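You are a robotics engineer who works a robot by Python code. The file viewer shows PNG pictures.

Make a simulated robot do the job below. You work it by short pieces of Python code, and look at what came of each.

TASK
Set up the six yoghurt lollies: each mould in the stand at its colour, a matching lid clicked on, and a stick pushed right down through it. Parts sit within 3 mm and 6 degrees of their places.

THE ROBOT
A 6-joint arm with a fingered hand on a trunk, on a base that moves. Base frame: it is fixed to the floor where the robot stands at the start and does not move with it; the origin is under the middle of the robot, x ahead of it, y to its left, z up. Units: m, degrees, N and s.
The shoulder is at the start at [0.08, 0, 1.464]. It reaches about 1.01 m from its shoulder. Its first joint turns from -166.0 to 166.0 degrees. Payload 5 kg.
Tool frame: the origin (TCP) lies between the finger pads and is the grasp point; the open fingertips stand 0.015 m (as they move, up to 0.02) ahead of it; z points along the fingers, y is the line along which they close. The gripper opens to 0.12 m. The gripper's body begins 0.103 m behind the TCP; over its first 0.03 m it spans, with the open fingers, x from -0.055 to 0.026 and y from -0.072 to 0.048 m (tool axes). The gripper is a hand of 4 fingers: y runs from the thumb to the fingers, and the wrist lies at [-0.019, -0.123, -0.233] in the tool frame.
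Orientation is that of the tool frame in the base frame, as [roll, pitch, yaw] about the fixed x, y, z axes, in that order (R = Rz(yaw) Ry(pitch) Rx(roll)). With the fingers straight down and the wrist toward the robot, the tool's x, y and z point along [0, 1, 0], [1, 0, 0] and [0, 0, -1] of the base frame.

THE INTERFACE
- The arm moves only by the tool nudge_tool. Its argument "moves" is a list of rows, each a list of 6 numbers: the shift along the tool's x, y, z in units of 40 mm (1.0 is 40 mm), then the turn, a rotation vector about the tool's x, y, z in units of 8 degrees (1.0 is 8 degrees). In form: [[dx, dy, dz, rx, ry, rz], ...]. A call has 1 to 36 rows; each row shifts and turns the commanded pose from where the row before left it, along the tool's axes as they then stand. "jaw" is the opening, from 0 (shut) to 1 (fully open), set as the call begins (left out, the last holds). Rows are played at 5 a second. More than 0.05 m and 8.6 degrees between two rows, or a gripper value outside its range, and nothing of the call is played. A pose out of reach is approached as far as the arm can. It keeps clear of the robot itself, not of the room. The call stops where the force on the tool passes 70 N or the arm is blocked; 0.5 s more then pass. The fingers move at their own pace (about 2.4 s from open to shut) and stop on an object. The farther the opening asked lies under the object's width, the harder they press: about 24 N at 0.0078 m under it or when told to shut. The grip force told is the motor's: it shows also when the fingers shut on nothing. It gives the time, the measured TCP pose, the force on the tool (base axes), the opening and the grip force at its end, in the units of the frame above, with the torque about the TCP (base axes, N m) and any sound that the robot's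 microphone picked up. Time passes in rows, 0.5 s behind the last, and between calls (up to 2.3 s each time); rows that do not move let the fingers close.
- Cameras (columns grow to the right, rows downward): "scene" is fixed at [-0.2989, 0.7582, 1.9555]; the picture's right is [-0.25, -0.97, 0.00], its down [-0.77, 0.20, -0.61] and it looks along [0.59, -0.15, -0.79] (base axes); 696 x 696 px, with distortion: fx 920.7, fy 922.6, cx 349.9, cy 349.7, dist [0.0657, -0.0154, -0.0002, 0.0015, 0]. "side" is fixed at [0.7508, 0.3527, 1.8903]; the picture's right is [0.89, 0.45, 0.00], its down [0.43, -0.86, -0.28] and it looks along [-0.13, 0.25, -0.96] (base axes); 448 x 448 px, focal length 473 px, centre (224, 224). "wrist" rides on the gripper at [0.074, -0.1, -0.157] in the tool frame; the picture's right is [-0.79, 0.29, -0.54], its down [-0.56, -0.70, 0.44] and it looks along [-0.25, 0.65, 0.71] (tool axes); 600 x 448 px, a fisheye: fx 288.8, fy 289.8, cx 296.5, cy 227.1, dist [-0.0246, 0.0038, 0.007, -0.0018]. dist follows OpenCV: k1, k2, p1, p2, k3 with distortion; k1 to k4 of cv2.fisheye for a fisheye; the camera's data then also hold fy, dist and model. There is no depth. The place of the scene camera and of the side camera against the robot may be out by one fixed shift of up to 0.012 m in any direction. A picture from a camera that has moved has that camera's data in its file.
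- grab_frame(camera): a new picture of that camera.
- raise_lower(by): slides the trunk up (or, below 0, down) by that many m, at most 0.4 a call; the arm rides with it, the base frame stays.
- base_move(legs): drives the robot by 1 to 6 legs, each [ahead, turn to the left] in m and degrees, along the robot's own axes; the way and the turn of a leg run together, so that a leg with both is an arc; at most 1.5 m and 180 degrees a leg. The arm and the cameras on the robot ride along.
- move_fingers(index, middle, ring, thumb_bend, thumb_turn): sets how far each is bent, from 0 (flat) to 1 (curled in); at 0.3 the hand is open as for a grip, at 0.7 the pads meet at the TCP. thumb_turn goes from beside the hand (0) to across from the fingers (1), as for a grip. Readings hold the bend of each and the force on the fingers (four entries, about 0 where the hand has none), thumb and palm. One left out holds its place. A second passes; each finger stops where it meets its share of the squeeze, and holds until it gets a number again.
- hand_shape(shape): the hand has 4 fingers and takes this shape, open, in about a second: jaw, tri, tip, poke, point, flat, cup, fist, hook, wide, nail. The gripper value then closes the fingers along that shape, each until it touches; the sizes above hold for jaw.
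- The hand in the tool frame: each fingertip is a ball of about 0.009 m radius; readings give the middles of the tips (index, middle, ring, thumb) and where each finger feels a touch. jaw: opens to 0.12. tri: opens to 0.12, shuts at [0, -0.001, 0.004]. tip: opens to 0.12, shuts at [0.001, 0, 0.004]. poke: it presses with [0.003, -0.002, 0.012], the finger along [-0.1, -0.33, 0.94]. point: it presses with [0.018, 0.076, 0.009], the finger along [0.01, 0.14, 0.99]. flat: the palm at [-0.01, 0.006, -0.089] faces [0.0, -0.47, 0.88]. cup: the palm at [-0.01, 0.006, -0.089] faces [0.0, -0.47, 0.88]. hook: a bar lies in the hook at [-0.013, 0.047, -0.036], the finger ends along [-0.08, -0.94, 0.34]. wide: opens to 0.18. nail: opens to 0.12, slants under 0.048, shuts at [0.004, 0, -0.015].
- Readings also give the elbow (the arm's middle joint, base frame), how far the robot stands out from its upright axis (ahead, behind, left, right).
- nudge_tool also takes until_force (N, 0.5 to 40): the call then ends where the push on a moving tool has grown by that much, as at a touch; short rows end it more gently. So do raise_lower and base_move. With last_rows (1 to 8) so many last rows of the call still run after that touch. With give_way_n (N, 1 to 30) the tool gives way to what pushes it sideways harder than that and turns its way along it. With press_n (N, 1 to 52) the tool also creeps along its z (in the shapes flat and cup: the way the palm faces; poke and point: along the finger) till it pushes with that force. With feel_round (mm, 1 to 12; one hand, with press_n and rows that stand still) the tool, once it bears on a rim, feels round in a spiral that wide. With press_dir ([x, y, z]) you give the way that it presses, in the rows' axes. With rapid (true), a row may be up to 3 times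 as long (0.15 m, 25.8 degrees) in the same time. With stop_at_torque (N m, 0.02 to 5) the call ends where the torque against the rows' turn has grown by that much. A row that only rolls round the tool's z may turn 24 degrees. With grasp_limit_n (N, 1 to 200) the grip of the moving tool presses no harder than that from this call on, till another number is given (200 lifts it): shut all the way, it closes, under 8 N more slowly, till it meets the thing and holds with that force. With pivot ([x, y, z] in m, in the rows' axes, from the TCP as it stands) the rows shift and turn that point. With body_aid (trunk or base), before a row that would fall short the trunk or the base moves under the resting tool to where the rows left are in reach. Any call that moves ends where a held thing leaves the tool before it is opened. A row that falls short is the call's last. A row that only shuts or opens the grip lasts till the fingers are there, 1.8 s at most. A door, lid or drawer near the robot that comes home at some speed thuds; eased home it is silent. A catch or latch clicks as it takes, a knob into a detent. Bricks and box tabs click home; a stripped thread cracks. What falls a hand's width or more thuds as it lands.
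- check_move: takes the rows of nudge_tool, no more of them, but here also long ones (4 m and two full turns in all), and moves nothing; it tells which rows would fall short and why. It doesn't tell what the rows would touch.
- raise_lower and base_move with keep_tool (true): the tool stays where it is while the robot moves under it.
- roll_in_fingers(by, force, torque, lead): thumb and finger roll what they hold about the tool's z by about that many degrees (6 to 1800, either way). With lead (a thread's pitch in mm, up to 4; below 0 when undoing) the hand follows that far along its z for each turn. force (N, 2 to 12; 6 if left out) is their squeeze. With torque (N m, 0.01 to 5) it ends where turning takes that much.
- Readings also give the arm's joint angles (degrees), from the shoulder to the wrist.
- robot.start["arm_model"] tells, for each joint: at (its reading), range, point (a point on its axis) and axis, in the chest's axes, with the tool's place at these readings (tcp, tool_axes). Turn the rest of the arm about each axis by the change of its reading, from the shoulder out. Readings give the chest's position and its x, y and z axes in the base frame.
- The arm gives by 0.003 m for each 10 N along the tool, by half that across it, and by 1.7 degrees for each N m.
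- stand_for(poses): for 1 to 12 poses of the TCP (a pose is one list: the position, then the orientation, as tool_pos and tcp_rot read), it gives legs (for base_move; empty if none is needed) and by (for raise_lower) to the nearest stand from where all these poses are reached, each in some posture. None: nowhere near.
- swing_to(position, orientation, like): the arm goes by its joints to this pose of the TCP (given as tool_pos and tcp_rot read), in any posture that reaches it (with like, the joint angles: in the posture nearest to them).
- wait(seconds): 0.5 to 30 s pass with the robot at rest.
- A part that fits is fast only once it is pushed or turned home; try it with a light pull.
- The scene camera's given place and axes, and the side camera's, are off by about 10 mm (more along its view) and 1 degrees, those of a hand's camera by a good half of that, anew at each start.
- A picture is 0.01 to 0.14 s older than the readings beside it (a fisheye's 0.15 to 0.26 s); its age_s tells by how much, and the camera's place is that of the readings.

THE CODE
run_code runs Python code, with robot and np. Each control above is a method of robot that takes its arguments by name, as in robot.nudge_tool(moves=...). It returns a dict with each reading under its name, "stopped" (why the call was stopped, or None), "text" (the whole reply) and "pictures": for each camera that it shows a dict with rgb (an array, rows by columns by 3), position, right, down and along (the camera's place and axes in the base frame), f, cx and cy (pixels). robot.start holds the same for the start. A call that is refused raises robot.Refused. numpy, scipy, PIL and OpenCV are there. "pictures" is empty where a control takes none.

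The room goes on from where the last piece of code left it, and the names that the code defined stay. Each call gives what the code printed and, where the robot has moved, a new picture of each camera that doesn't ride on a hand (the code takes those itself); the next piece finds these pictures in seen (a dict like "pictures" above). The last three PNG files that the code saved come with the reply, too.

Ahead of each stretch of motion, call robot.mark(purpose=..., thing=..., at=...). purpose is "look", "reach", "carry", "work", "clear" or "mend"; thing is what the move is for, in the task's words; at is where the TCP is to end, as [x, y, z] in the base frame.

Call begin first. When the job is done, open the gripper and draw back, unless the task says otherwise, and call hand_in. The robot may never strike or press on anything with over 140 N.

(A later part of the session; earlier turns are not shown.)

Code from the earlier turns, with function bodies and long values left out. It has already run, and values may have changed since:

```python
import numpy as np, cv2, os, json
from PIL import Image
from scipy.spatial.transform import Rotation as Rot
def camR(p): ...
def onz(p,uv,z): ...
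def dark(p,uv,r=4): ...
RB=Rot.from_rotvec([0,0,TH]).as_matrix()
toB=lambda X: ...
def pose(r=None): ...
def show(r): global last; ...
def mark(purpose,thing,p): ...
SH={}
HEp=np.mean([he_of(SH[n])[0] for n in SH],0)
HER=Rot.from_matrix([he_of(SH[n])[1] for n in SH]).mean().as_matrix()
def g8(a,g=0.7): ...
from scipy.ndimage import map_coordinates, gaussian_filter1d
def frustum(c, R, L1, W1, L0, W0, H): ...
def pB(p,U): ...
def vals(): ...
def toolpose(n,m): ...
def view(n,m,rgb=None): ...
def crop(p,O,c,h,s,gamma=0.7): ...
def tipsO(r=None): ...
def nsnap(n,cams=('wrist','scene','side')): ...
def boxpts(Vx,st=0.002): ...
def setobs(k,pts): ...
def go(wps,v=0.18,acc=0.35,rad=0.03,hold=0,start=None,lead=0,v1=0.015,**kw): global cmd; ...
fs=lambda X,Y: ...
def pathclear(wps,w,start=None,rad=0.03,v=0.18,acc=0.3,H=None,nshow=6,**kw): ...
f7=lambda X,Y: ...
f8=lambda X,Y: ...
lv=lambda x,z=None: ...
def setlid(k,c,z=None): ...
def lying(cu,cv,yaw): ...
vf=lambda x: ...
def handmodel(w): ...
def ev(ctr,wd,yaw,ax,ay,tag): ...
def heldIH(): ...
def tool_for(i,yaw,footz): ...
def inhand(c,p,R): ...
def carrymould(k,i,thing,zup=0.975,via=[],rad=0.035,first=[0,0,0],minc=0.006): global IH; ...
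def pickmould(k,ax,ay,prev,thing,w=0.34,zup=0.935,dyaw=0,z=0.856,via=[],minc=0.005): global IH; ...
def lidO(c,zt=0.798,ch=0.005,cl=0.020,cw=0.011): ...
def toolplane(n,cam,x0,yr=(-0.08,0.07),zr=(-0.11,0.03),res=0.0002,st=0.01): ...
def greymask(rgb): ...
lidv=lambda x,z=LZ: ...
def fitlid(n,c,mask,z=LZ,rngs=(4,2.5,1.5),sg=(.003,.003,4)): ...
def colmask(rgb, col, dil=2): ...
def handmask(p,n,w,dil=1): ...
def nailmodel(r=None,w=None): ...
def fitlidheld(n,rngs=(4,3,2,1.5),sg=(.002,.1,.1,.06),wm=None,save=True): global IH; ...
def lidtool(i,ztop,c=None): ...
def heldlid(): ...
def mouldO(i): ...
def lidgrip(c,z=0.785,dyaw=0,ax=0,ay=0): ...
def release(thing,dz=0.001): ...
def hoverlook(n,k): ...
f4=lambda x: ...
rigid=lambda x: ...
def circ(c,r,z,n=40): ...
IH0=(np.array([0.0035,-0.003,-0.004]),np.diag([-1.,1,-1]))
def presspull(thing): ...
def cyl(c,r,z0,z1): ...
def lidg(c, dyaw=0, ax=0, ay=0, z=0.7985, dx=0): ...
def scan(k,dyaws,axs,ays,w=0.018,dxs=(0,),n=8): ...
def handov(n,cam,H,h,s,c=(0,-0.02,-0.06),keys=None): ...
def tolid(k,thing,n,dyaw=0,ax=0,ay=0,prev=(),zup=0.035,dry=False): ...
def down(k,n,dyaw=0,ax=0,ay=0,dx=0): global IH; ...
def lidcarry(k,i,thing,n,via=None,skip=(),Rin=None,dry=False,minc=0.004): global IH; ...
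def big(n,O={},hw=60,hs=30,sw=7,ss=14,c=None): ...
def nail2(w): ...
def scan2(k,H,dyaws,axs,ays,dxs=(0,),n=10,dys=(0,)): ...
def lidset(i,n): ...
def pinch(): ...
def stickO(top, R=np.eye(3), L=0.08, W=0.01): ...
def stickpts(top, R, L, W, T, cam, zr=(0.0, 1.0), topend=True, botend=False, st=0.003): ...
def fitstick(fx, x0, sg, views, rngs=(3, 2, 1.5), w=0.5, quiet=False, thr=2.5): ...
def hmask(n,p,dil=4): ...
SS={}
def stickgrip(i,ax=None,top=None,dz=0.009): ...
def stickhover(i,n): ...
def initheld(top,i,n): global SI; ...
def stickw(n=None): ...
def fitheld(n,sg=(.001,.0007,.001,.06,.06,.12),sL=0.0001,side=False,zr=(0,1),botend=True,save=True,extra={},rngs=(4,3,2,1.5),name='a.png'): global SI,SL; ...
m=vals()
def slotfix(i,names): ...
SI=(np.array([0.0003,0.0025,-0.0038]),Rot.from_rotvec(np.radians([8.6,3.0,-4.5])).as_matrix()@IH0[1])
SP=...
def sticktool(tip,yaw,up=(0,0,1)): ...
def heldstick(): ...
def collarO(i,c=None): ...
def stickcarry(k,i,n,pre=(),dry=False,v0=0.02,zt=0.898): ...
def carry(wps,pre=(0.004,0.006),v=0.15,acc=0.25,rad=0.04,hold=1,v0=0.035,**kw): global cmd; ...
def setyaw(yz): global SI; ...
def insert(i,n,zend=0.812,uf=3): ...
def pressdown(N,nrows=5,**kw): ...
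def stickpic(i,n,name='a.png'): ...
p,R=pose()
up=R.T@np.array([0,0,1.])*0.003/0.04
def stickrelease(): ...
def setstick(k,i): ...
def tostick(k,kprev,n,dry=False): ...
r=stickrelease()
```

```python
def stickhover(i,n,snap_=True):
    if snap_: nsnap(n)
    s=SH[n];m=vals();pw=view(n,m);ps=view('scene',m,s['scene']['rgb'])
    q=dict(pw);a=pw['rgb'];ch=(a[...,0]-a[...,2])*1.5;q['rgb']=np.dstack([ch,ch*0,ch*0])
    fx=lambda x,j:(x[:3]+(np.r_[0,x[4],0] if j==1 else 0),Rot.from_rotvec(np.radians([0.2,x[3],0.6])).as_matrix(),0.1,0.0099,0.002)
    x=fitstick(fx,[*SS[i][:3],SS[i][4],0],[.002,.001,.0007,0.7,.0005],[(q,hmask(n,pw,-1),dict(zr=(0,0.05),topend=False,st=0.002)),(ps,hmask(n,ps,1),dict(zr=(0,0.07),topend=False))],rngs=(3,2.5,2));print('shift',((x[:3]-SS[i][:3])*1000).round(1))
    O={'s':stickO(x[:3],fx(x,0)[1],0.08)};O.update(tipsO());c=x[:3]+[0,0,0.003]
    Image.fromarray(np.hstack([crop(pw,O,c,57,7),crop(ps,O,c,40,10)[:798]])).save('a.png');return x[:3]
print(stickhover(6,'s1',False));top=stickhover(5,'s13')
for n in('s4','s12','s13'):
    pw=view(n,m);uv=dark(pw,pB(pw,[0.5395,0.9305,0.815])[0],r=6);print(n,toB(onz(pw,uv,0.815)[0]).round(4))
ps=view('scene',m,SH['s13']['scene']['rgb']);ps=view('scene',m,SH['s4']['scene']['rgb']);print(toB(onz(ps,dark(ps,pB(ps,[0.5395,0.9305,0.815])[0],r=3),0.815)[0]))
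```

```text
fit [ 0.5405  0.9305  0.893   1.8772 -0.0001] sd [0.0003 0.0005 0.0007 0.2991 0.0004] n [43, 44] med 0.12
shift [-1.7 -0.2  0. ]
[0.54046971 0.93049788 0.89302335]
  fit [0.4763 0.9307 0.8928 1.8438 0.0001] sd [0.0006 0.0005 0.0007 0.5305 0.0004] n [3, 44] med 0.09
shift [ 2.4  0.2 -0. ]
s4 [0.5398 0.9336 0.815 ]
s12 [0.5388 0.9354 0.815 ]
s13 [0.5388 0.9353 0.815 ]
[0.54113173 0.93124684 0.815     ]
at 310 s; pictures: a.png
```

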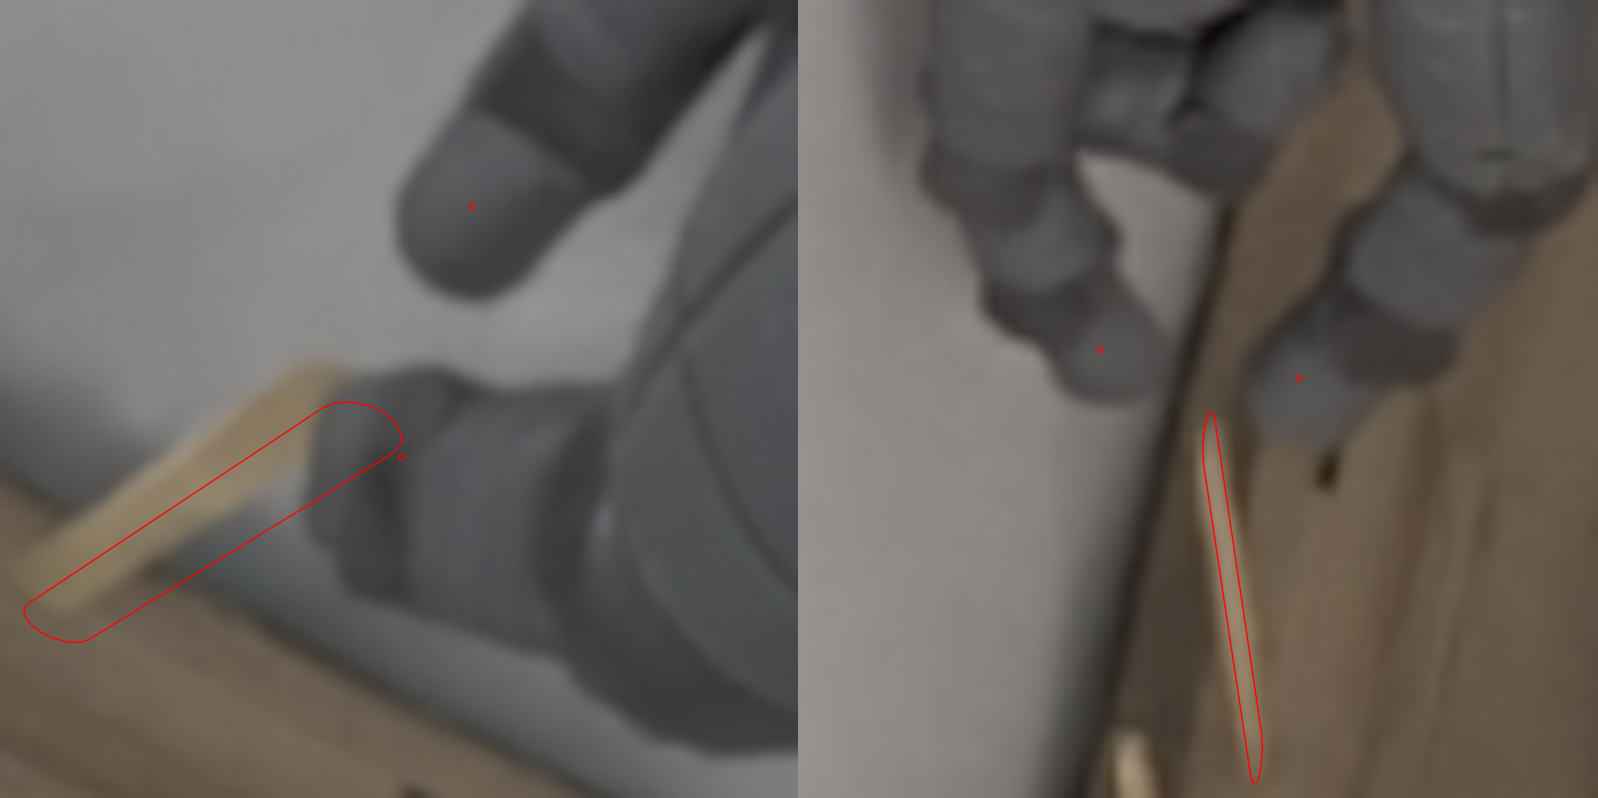

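```python
def stickhover(i,n,snap_=True):
    if snap_: nsnap(n)
    s=SH[n];m=vals();pw=view(n,m);ps=view('scene',m,s['scene']['rgb'])
    q=dict(pw);a=pw['rgb'];ch=(a[...,0]-a[...,2])*1.5;q['rgb']=np.dstack([ch,ch*0,ch*0])
    fx=lambda x,j:(x[:3]+(np.r_[0,x[4],0] if j==1 else 0),Rot.from_rotvec(np.radians([0.2,x[3],0.6])).as_matrix(),0.1,0.0099,0.002)
    G=np.array([[a_,0,-z] for a_ in(-.004,-.002,0,.002,.004) for z in np.arange(0.012,0.04,0.002)])@fx([0,0,0,SS[i][4],0],0)[1].T+SS[i][:3];dus=np.arange(-0.007,0.0071,0.0005)
    sc=[(lambda uv:map_coordinates(ch,[uv[:,1],uv[:,0]],order=1).mean())(pB(pw,G+[du,0,0])) for du in dus];du=dus[int(np.argmax(sc))]
    x=fitstick(fx,[SS[i][0]+du,*SS[i][1:3],SS[i][4],0],[.002,.001,.0007,0.7,.0005],[(q,hmask(n,pw,-2),dict(zr=(0.012,0.05),topend=False,st=0.002)),(ps,hmask(n,ps,1),dict(zr=(0,0.07),topend=False))],rngs=(2.5,2));print('coarse',du,'shift',((x[:3]-SS[i][:3])*1000).round(1))
    O={'s':stickO(x[:3],fx(x,0)[1],0.08)};O.update(tipsO(s['r']));c=x[:3]+[0,0,0.003]
    Image.fromarray(np.hstack([crop(pw,O,c,57,7),crop(ps,O,c,40,10)[:798]])).save('a.png');return x[:3]
top=stickhover(5,'s13',False)
for n in('s1','s2','s4','s12','s13'):
    w=SH[n]['wrist'];Rt=camR(w)@HER.T;pt=w['position']-Rt@HEp;p2,R2=SH[n]['pose'];print(n,((toB(pt)-p2)*1000).round(1),np.degrees(Rot.from_matrix(RB.T@Rt@R2.T).as_rotvec()).round(2))
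```

```text
Traceback (most recent call last):
  File "code147", line 11, in <module>
    top=stickhover(5,'s13',False)
  File "code147", line 6, in stickhover
    G=np.array([[a_,0,-z] for a_ in(-.004,-.002,0,.002,.004) for z in np.arange(0.012,0.04,0.002)])@fx([0,0,0,SS[i][4],0],0)[1].T+SS[i][:3];dus=np.arange(-0.007,0.0071,0.0005)
                                                                                                    ~~^^^^^^^^^^^^^^^^^^^^^^
  File "code147", line 5, in <lambda>
    fx=lambda x,j:(x[:3]+(np.r_[0,x[4],0] if j==1 else 0),Rot.from_rotvec(np.radians([0.2,x[3],0.6])).as_matrix(),0.1,0.0099,0.002)
                   ~~~~~^^~~~~~~~~~~~~~~~~~~~~~~~~~~~~~~~
TypeError: can only concatenate list (not "int") to list
at 310 s; pictures: none, as the robot has not moved
```

```python
def stickhover(i,n,snap_=True):
    if snap_: nsnap(n)
    s=SH[n];m=vals();pw=view(n,m);ps=view('scene',m,s['scene']['rgb'])
    q=dict(pw);a=pw['rgb'];ch=(a[...,0]-a[...,2])*1.5;q['rgb']=np.dstack([ch,ch*0,ch*0])
    fx=lambda x,j:(x[:3]+(np.r_[0,x[4],0] if j==1 else 0),Rot.from_rotvec(np.radians([0.2,x[3],0.6])).as_matrix(),0.1,0.0099,0.002)
    G=np.array([[a_,0,-z] for a_ in(-.004,-.002,0,.002,.004) for z in np.arange(0.012,0.04,0.002)])@fx(np.array([0,0,0,SS[i][4],0]),0)[1].T+SS[i][:3];dus=np.arange(-0.007,0.0071,0.0005)
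    sc=[(lambda uv:map_coordinates(ch,[uv[:,1],uv[:,0]],order=1).mean())(pB(pw,G+[du,0,0])) for du in dus];du=dus[int(np.argmax(sc))]
    x=fitstick(fx,[SS[i][0]+du,*SS[i][1:3],SS[i][4],0],[.002,.001,.0007,0.7,.0005],[(q,hmask(n,pw,-2),dict(zr=(0.012,0.05),topend=False,st=0.002)),(ps,hmask(n,ps,1),dict(zr=(0,0.07),topend=False))],rngs=(2.5,2));print('coarse',du,'shift',((x[:3]-SS[i][:3])*1000).round(1))
    O={'s':stickO(x[:3],fx(x,0)[1],0.08)};O.update(tipsO(s['r']));c=x[:3]+[0,0,0.003]
    Image.fromarray(np.hstack([crop(pw,O,c,57,7),crop(ps,O,c,40,10)[:798]])).save('a.png');return x[:3]
top=stickhover(5,'s13',False)
for n in('s1','s2','s4','s12','s13'):
    w=SH[n]['wrist'];Rt=camR(w)@HER.T;pt=w['position']-Rt@HEp;p2,R2=SH[n]['pose'];print(n,((toB(pt)-p2)*1000).round(1),np.degrees(Rot.from_matrix(RB.T@Rt@R2.T).as_rotvec()).round(2))
```

```text
fit [ 0.4698  0.9296  0.8928  1.638  -0.0007] sd [0.0003 0.0005 0.0007 0.3601 0.0004] n [38, 44] med 0.17
coarse -0.004000000000000003 shift [-4.1 -0.8 -0. ]
s1 [ 1.1 -2.1  1.2] [ 0.17 -0.2  -0.23]
s2 [ 1.4 -3.1 -0.7] [ 0.09 -0.19 -0.05]
s4 [ 0.1 -1.2 -0.5] [ 0.1  -0.18 -0.08]
s12 [ 1.6 -1.4  1.4] [-0.13  0.03  0.08]
s13 [ 1.6 -1.4  1.4] [-0.13  0.03  0.08]
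at 310 s; pictures: a.png
```

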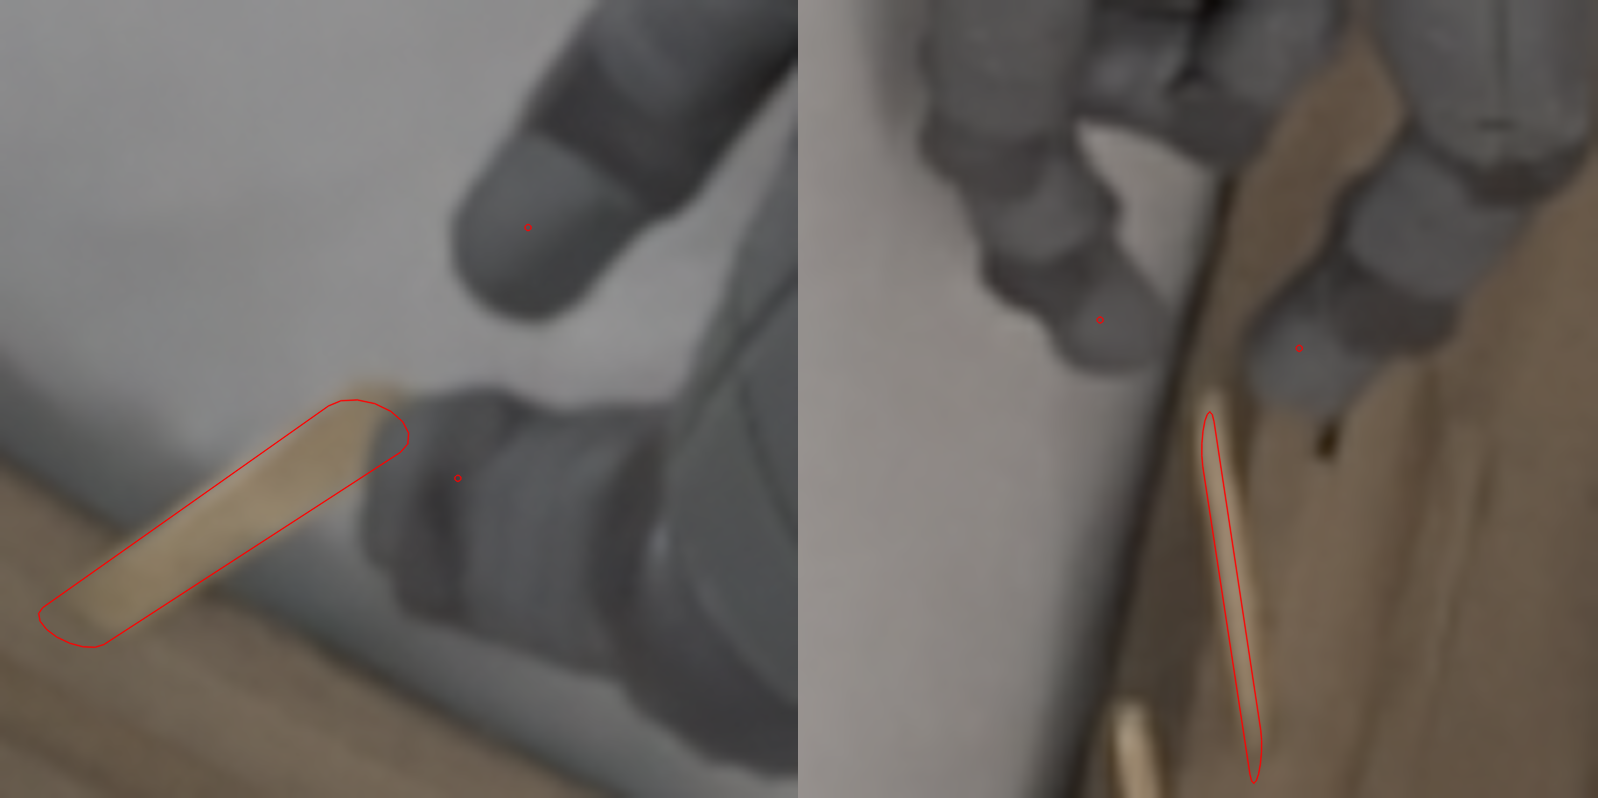

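```python
def toolstick(n,i,yfix=None,zr=(0.012,0.05),chroma=True,z0=None):
    # stick line in the tool frame from the hand camera, given its tool y at the pinch height
    m=vals();pt,Rt=toolpose(n,m);pt=toB(pt);Rt=RB.T@Rt;pw=view(n,m);q=dict(pw);a=pw['rgb'];ch=(a[...,0]-a[...,2])*1.5
    if chroma: q['rgb']=np.dstack([ch,ch*0,ch*0])
    Rs=Rot.from_rotvec(np.radians([0.2,SS[i][4],0.6])).as_matrix();v=pt[1]+yfix
    G=np.array([[a_,0,-z] for a_ in(-.004,-.002,0,.002,.004) for z in np.arange(0.02,0.045,0.002)])@Rs.T+[SS[i][0],v,0.893];dus=np.arange(-0.007,0.0071,0.0005)
    du=dus[int(np.argmax([(lambda uv:map_coordinates(ch,[uv[:,1],uv[:,0]],order=1).mean())(pB(pw,G+[du,0,0])) for du in dus]))]
    x=fitstick(lambda x,j:(np.array([x[0],v,0.893]),Rs,0.1,0.0099,0.002),[SS[i][0]+du],[.002],[(q,hmask(n,pw,-2),dict(zr=zr,topend=False,st=0.002))],rngs=(2.5,2),quiet=True)
    print(n,'rel u',round((x[0]-pt[0])*1000,1),'abs',round(x[0],4),'pose',pt.round(4));return x[0]-pt[0]
toolstick('s1',6,0.0011);toolstick('s2',6,0.0023,zr=(0.02,0.06));toolstick('s3',6,0.0023,zr=(0.025,0.06));toolstick('s3',6,0.0023,zr=(0.025,0.06),chroma=False);toolstick('s13',5,0.001);toolstick('s13',5,0.003)
for n,i in(('s1',6),('s2',6),('s13',5)):
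    pt,Rt=toolpose(n,m);ps=view('scene',m,SH[n]['scene']['rgb'])
Image.fromarray(np.hstack([g8(cv2.resize(SH[n]['wrist']['rgb'][250:350,215:325],None,fx=5,fy=5,interpolation=cv2.INTER_CUBIC),0.7) for n in('s1','s2','s13')])).save('a.png')
```

```text
s1 rel u -1.4 abs 0.5406 pose [0.542  0.9293 0.9182]
s2 rel u -0.6 abs 0.5427 pose [0.5433 0.9279 0.8887]
s3 rel u -0.6 abs 0.5426 pose [0.5433 0.9277 0.8887]
s3 rel u -0.7 abs 0.5425 pose [0.5433 0.9277 0.8887]
s13 rel u -2.4 abs 0.4691 pose [0.4716 0.9276 0.9157]
s13 rel u -1.3 abs 0.4702 pose [0.4716 0.9276 0.9157]
at 310 s; pictures: a.png
```

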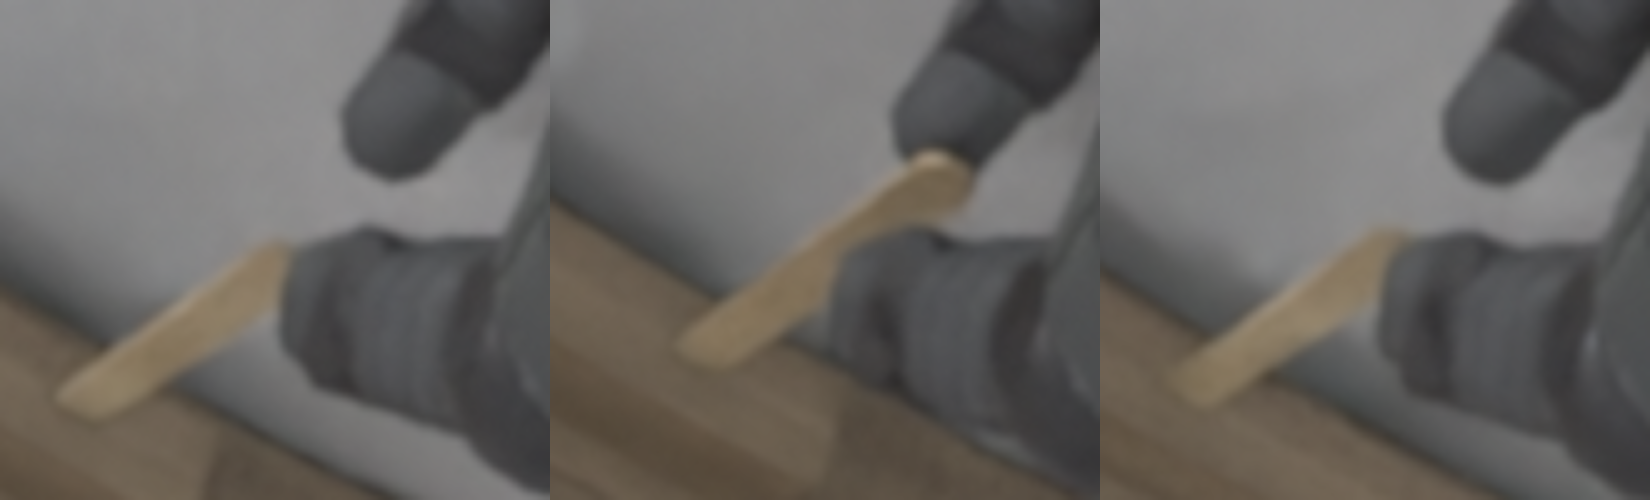

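```python
def stickgrab(k,n,d):
    p,R=pose();g=p+d;mark('reach','stick',g)
    r=go([(g,R)],v=0.025,until_force=2)
    if r['stopped'] is not None: return False
    r=show(robot.nudge_tool(moves=[[0]*6]*3,jaw=0,grasp_limit_n=12));print(r['fingertips'][0],r['fingertips'][3])
    s=nsnap(n);Image.fromarray(big(n,hw=60,sw=7,hs=35,ss=12,c=g-[0,0,.01])).save('b.png')
    ru=toolstick(n,k,0.0023,zr=(0.025,0.06))
    return min(r['finger forces'][0],r['finger forces'][4])>4 and abs(ru+0.0012)<0.0028
def stickpull(k,i,n):
    global SI
    p,R=pose();mark('carry','stick',[SP[i][0],SP[i][1],0.918])
    r=go([(p+[0,0,0.032],R)],v=0.04,hold=1);print(r['fingertips'][0],r['fingertips'][3])
    SI=(np.array([0.001,0.0026,-0.004]),Rot.from_rotvec(np.radians([8.3,2.2,-5])).as_matrix()@IH0[1])
    nsnap(n);fitheld(n,sg=(.001,.0007,.001,.06,.06,.01))
if stickgrab(5,'s14',np.array([0.0005,0.0,-0.0268])): stickpull(5,4,'s15')
```

```text
t 311.6 p [0.4728 0.9293 0.8875] yaw,zu,zv [90.8  0.1 13. ] F [-0.4  0.1  0.2] w 0.0145 gf 0.1 ff [0.0, 0.0, 0.0, 0.0, 0.0, 0.0] stop None
   | joints allow a turn about the tool's z of: [140.0, -100.0]
   rows 6 err mm [ 1.5  1.  -0.7] deg [0.   0.07 0.12] q [-39.6, 22.1, 0.0, 88.2, 9.6, -61.1, -12.3]
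t 313.1 p [0.4728 0.9291 0.8874] yaw,zu,zv [90.8  0.2 13. ] F [-0.   0.3  0.1] w 0.0 gf 12.2 ff [10.9, 0.0, 0.1, 0.1, 10.6, 0.0] stop None
   | mean force: [-0.26, -0.11, -0.14]
   | touch: [[0.0031, 0.0022, 0.0037], -, -, [0.0017, 0.0, 0.0054]]
   | joints allow a turn about the tool's z of: [140.0, -100.0]
[0.0035, 0.0077, 0.0053] [-0.0002, -0.0068, 0.0036]
s14 rel u 1.2 abs 0.4734 pose [0.4723 0.928  0.8881]
t 314.5 p [0.473  0.9279 0.9202] yaw,zu,zv [90.8  0.2 13.1] F [-0.4  0.4  0.6] w 0.0 gf 12.2 ff [11.9, 0.0, 0.1, 0.0, 11.9, 0.0] stop None
   | touch: [[0.0016, 0.0021, 0.0032], -, -, [0.0013, 0.0001, 0.0032]]
   | joints allow a turn about the tool's z of: [150.0, -110.0]
   rows 6 err mm [ 0.1 -1.2  0.8] deg [-0.1 -0.  -0. ] q [-39.6, 23.3, 0.0, 91.9, 9.2, -65.9, -11.4]
[0.0027, 0.008, 0.0054] [-0.0002, -0.0068, 0.0036]
  fit [ 0.0014 -0.0007  0.0008 -0.0101 -0.0091 -0.0008 -0.      0.0002 -0.0005  0.    ] sd [0.0004 0.0004 0.0008 0.0051 0.006  0.0091 0.0001 0.0007 0.0004 0.0007] n [47, 57] med 0.21
top [0.4736 0.9288 0.9263] tip [0.4721 0.9361 0.8265] up [ 0.015 -0.072  0.997] yaw 5.9 L 0.1 in tool [-0.0003  0.0022 -0.0048] [ 8.9  1.7 -5. ]
at 315 s; pictures: scene, side, b.png, a.png
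```

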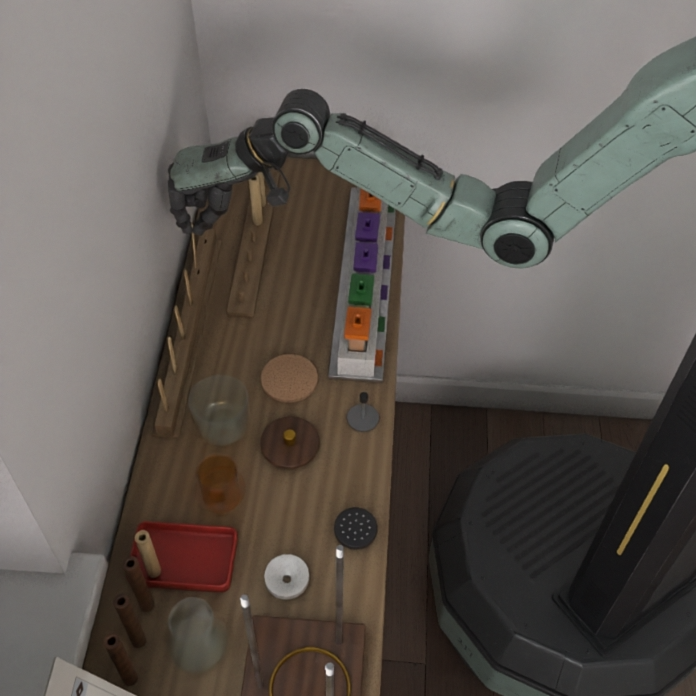

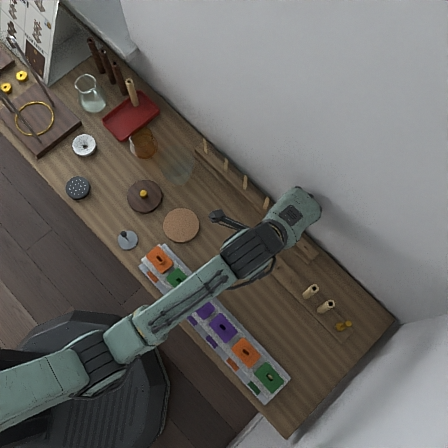

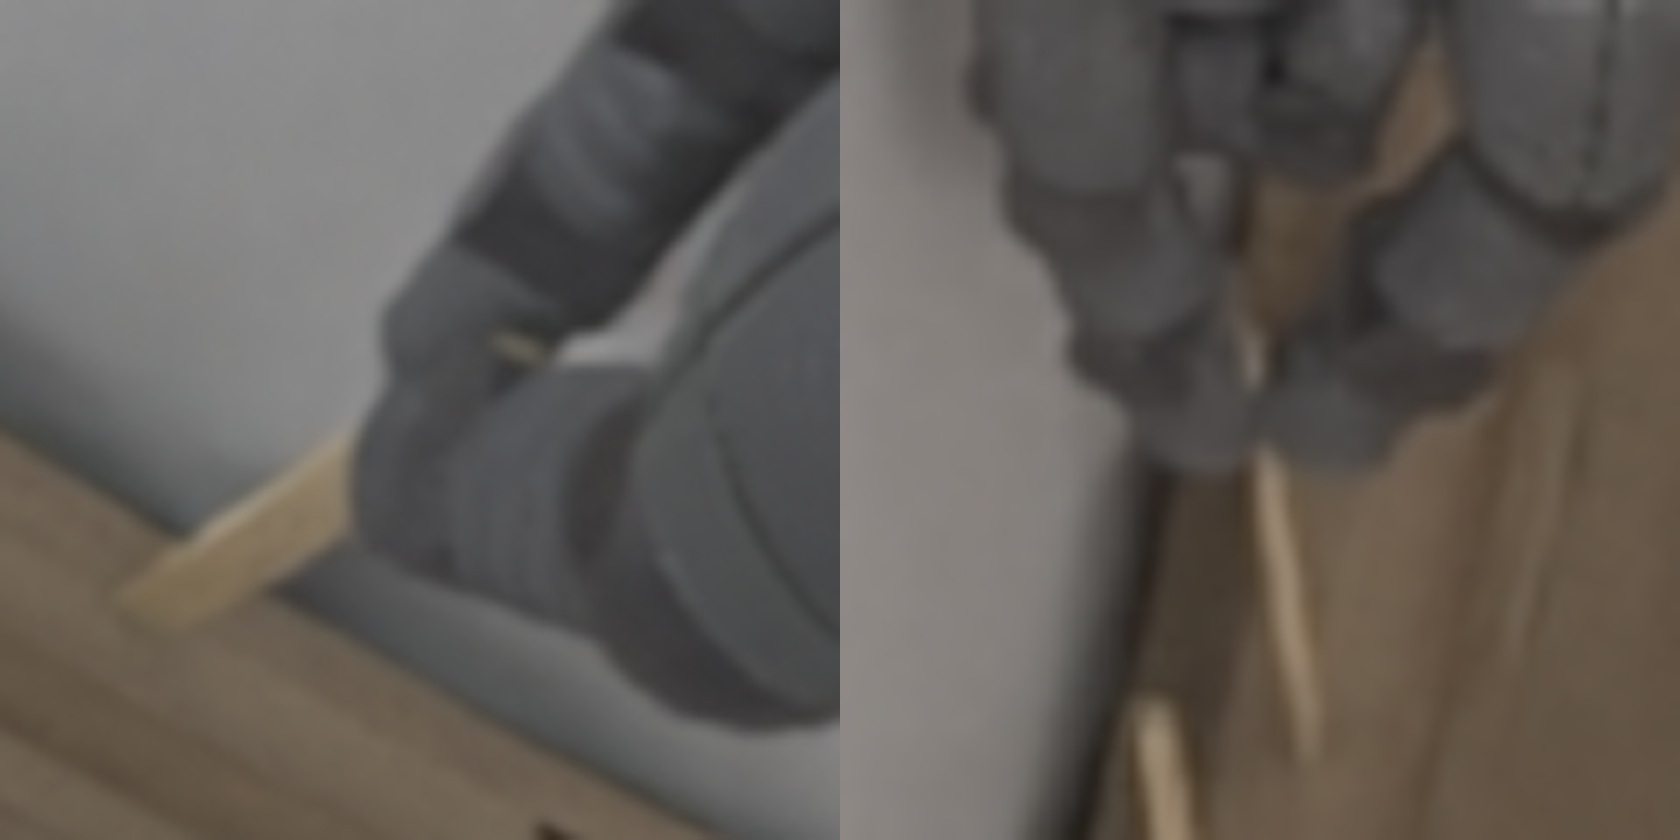

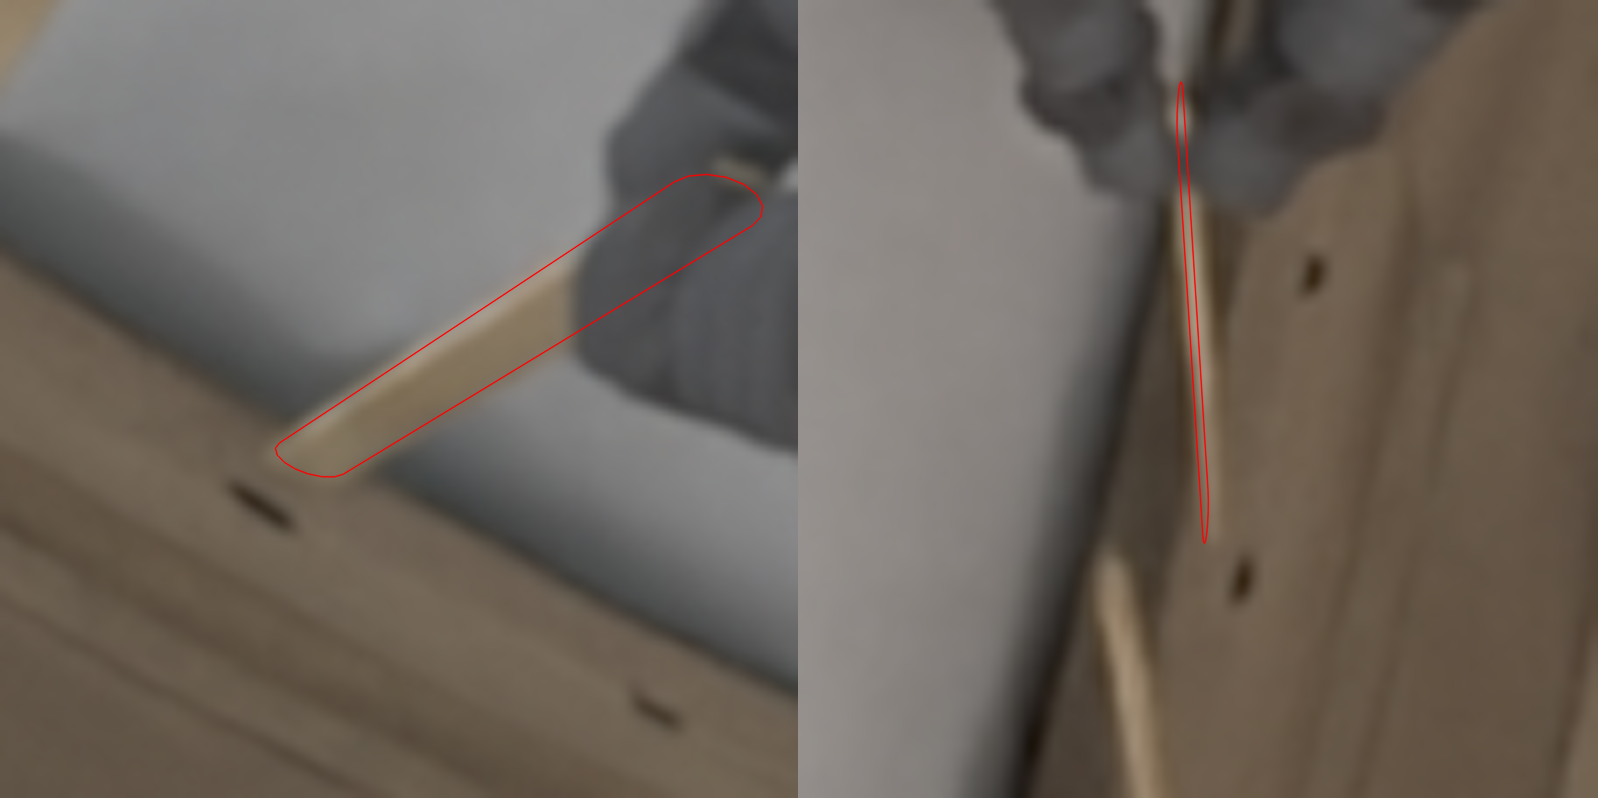

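```python
def stickcarry(k,i,n,pre=(),dry=False,v0=0.02,zt=0.898):
    p,R=pose();pt,Rt=sticktool([SP[i][0],SP[i][1],zt],SP[i][2]);z1=pt[2]+0.016
    p0=p+[0,0,sum(pre)]
    wps=[(np.array([p[0],p[1]-0.012,max(p0[2]+0.03,0.97)]),R),(np.array([p[0]+(pt[0]-p[0])*0.12,p[1]-0.06,z1]),Rt),(np.array([pt[0],pt[1]+0.012,z1]),Rt),(pt,Rt)]
    cl=pathclear(wps,0.002,start=(p0,R),held=heldstick(),rad=0.04,skip=('stick%d'%k,),v=0.16)
    if dry or cl<0.004: return
    r=carry(wps,pre=pre,v=0.16,acc=0.28,v0=v0,hold=2);nsnap(n);fitheld(n,sg=(.0006,.0005,.0006,.04,.05,.01),extra=collarO(i));return r
r=stickcarry(5,4,'s16')
```

```text
rows 14 path clearance: mid/backwall 9 held/lO2 11 held/rack 16 held/mO2 21 held/lP2 40 held/lG2 40
t 317.9 p [0.6114 0.6577 0.9916] yaw,zu,zv [85.   1.9  8.6] F [ 0.5  0.3 -0.2] w 0.0 gf 12.2 ff [12.0, 0.0, 0.0, 0.1, 12.0, 0.0] stop None
   | mean force: [-0.1, -0.53, 0.15]
   | touch: [[0.0021, 0.0017, 0.0038], -, -, [0.0015, 0.0008, 0.0042]]
   | joints allow a turn about the tool's z of: [80.0, -40.0]
   rows 16 err mm [ 0.5  0.2 -1.3] q [-10.1, 6.6, 0.0, 133.3, 23.8, -98.5, -22.6]
  fit [ 0.0004  0.0001 -0.0001 -0.0049  0.0176 -0.0167  0.     -0.0003  0.0006 -0.0003] sd [0.0003 0.0003 0.0005 0.004  0.005  0.009  0.0001 0.0006 0.0003 0.0006] n [47, 59] med 0.21
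top [0.6119 0.6581 0.9971] tip [0.6096 0.6574 0.8971] up [0.022 0.007 1.   ] yaw -1.1 L 0.1 in tool [-0.0009  0.0024 -0.0047] [ 9.2  2.6 -4. ]
at 318 s; pictures: scene, side, a.png
```

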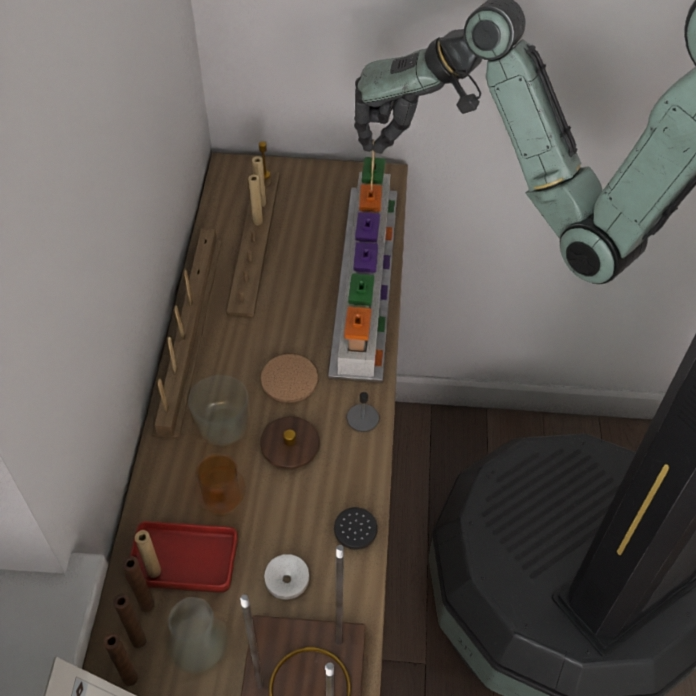

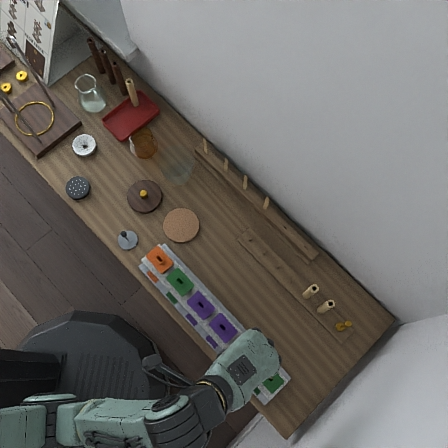

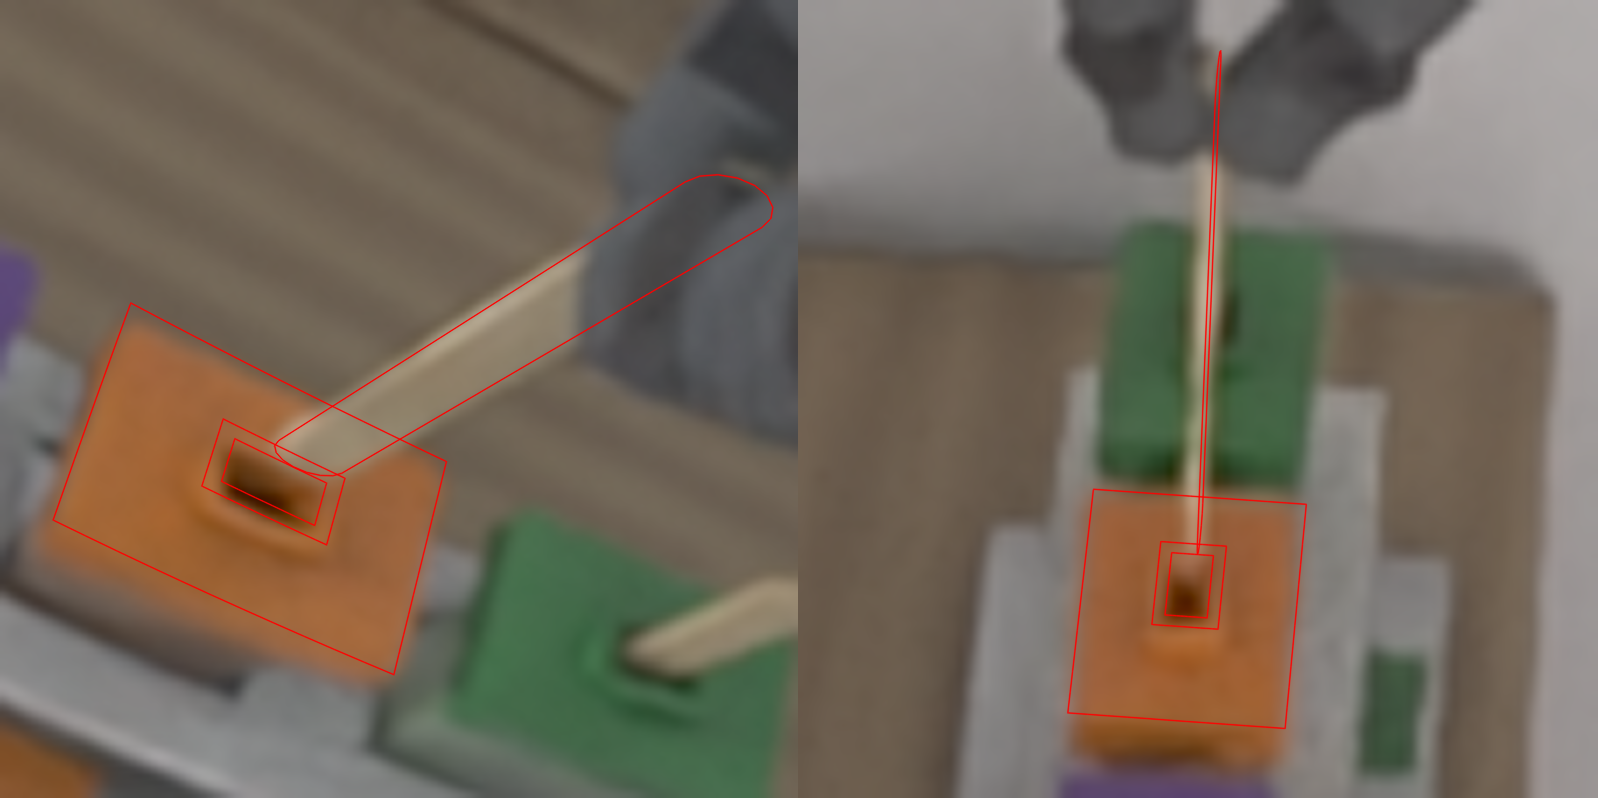

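```python
def insert(i,n,dtip,zend=0.815,uf=2.5):
    b=stickw()[2];c=np.r_[b[:2]+dtip,SP[i][2]]
    p1,R1=sticktool([c[0],c[1],0.8915],c[2]);p2,_=sticktool([c[0],c[1],zend],c[2]);mark('work','stick',p2+[0,0,0.008])
    r=go([(p1,R1),(p2,R1)],v=0.024,rad=0.001,until_force=uf);z=stickw()[2][2];print('tip z at stop',round(z,4))
    if z<0.828 and r['stopped']: r=pressdown(6,4);print('tip z pressed',round(stickw()[2][2],4))
    stickpic(i,n);return z<0.828
ok=insert(4,'s17',np.array([0.001,0.0008]))
```

```text
t 322.1 p [0.6097 0.6573 0.9178] yaw,zu,zv [86.4  2.8  9.1] F [-0.5  0.4  1.3] w 0.0 gf 12.3 ff [12.3, 0.1, 0.0, 0.0, 12.1, 0.0] stop stopped in row 18: the force on the tool changed by as much as was asked; the commanded pose now lies on the row's line, as far along as the tool got
   | touch: [[0.0019, 0.0015, 0.0038], -, -, [0.0012, -0.0006, 0.0036]]
   | joints allow a turn about the tool's z of: [100.0, -60.0]
   | stopped in row 18: the force on the tool changed by as much as was asked; the commanded pose now lies on the row's line, as far along as the tool got
   rows 18 err mm [-0.7 -0.4  7.9] deg [-0.03  0.06 -0.16] q [-10.2, -0.9, 0.0, 126.6, 23.9, -85.2, -30.1]
tip z at stop 0.8229
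t 323.0 p [0.6099 0.6571 0.9175] yaw,zu,zv [86.6  2.7  9.3] F [-0.1 -1.3  6.5] w 0.0 gf 11.9 ff [11.6, 0.1, 0.0, 0.0, 11.6, 0.1] stop None
   | mean force: [-0.07, -0.25, 4.49]
   | touch: [[0.002, 0.003, 0.004], -, -, [0.001, 0.001, 0.0035]]
   | joints allow a turn about the tool's z of: [100.0, -60.0]
tip z pressed 0.8226
tip [0.6102 0.6584 0.8222]
at 323 s; pictures: scene, side, a.png
```

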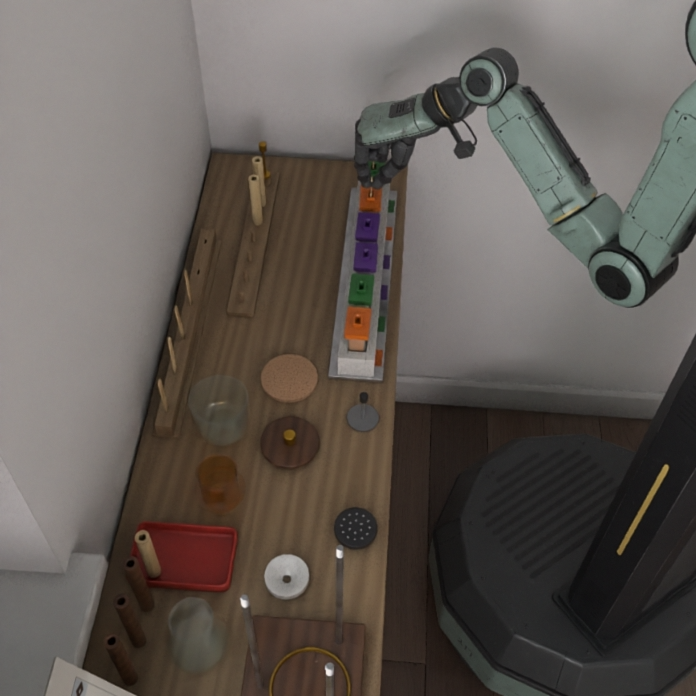

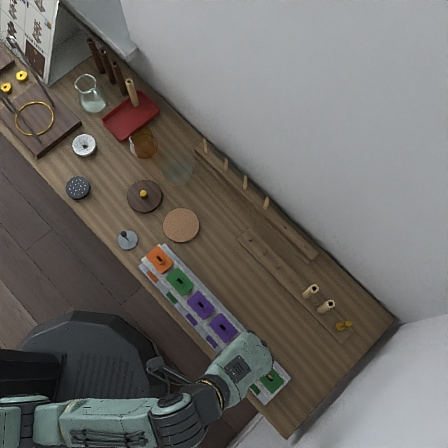

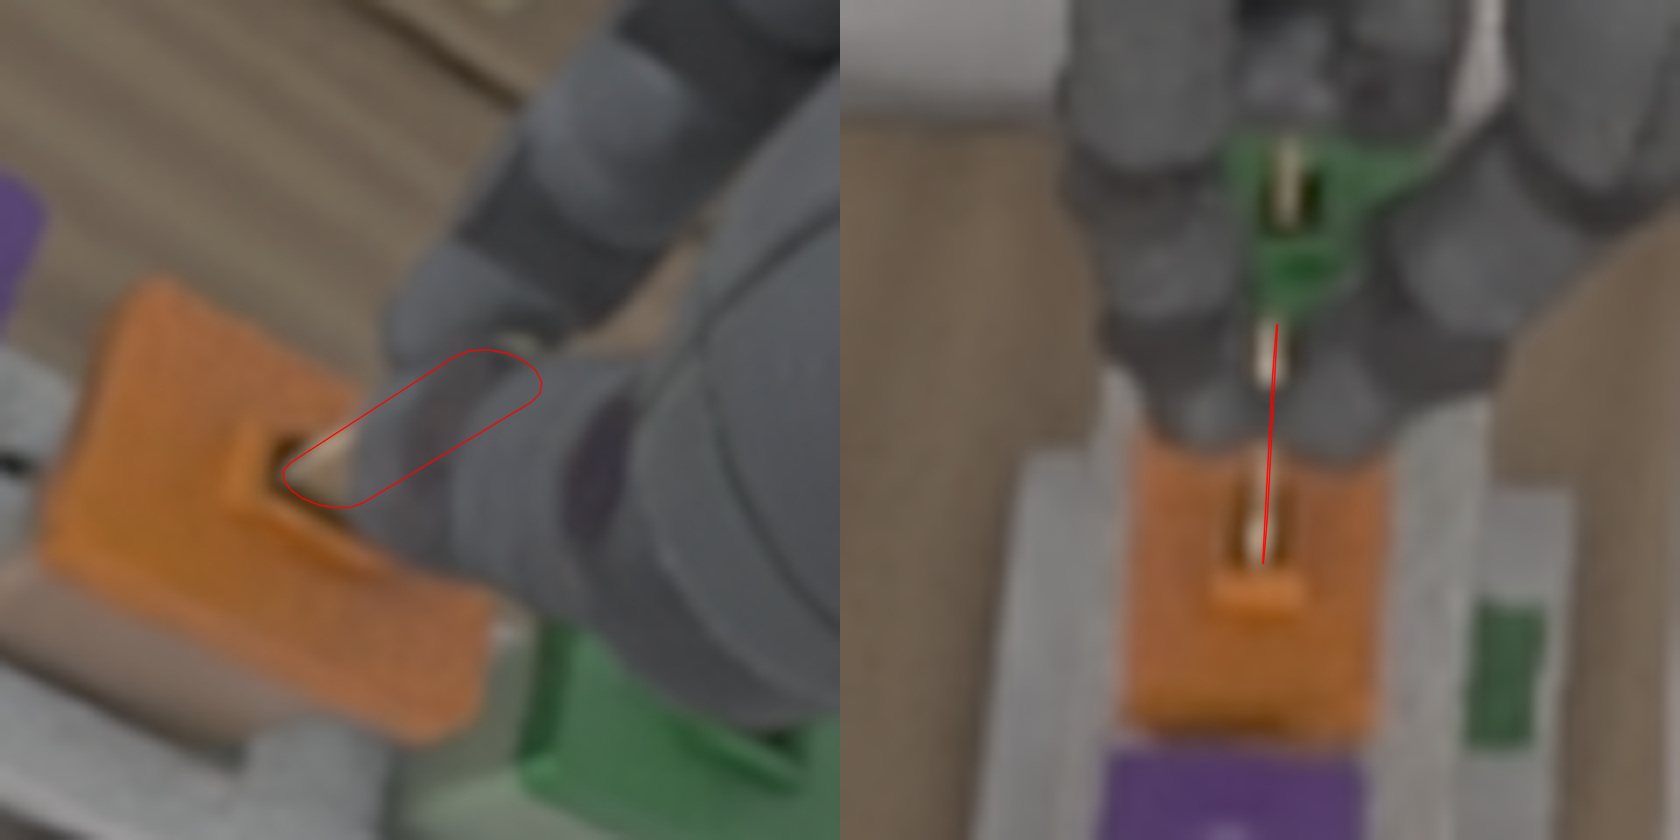

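```python
def tostick(k,kprev,n,dry=False):
    p,R=pose();g,Rg=stickgrip(k,top=SS[k][:3]+[-0.0002,-0.0005,0]);hv=g+[0,-0.001,0.031]
    wps=[(np.r_[p[:2],0.96],R),(np.array([hv[0]+0.1*(p[0]-hv[0]),hv[1]-0.04,0.947]),Rg),(hv,Rg)]
    cl=pathclear(wps,0.012,rad=0.03,v=0.17,tipskip=('stick%d'%kprev,))
    if dry or cl<0.004: return
    mark('reach','stick',g);r=go(wps,v=0.17,acc=0.3,rad=0.03,hold=2);print(r['fingertips'][0],r['fingertips'][3]);t=stickhover(k,n)
    pt,_=toolpose(n,vals());print('avg pose',toB(pt).round(4),'grip target',g.round(4));return t
setstick(5,4)
r=stickrelease()
if max(r['finger forces'])<0.5 and r['grip_width']>0.006: top=tostick(4,5,'s18')
```

```text
t 325.4 p [0.6099 0.657  0.9178] yaw,zu,zv [86.5  2.8  9.2] F [-0.5 -0.4  0.6] w 0.0109 gf 0.1 ff [0.0, 0.0, 0.0, 0.1, 0.0, 0.0] stop None
   | mean force: [0.12, -0.13, 0.22]
   | joints allow a turn about the tool's z of: [100.0, -60.0]
rows 15 path clearance: index/backwall 6 index/stick5 13 ttip/lO2 15 ttip/stick4 15 ttip/mO2 22 ttip/lP2 52
t 328.9 p [0.406  0.9284 0.9177] yaw,zu,zv [90.6  0.2 13. ] F [ 0.  -0.3  0.2] w 0.0108 gf 0.1 ff [0.0, 0.1, 0.0, 0.0, 0.0, 0.0] stop None
   | mean force: [-0.03, 0.35, -0.32]
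   | joints allow a turn about the tool's z of: [140.0, -120.0]
   rows 17 err mm [ 0.2  0.4 -1.5] deg [ 0.   -0.31  0.03] q [-47.0, 22.1, 0.0, 93.1, 2.8, -65.2, -3.6]
[0.0017, 0.0143, 0.0046] [0.0002, -0.0165, 0.0033]
  fit [0.4053 0.9305 0.893  0.6413 0.0004] sd [0.0003 0.0005 0.0007 0.3516 0.0004] n [38, 44] med 0.14
coarse -0.0005000000000000056 shift [-0.2  1.   0. ]
avg pose [0.406  0.9276 0.9177] grip target [0.4058 0.929  0.8882]
at 329 s; pictures: scene, side, a.png
```

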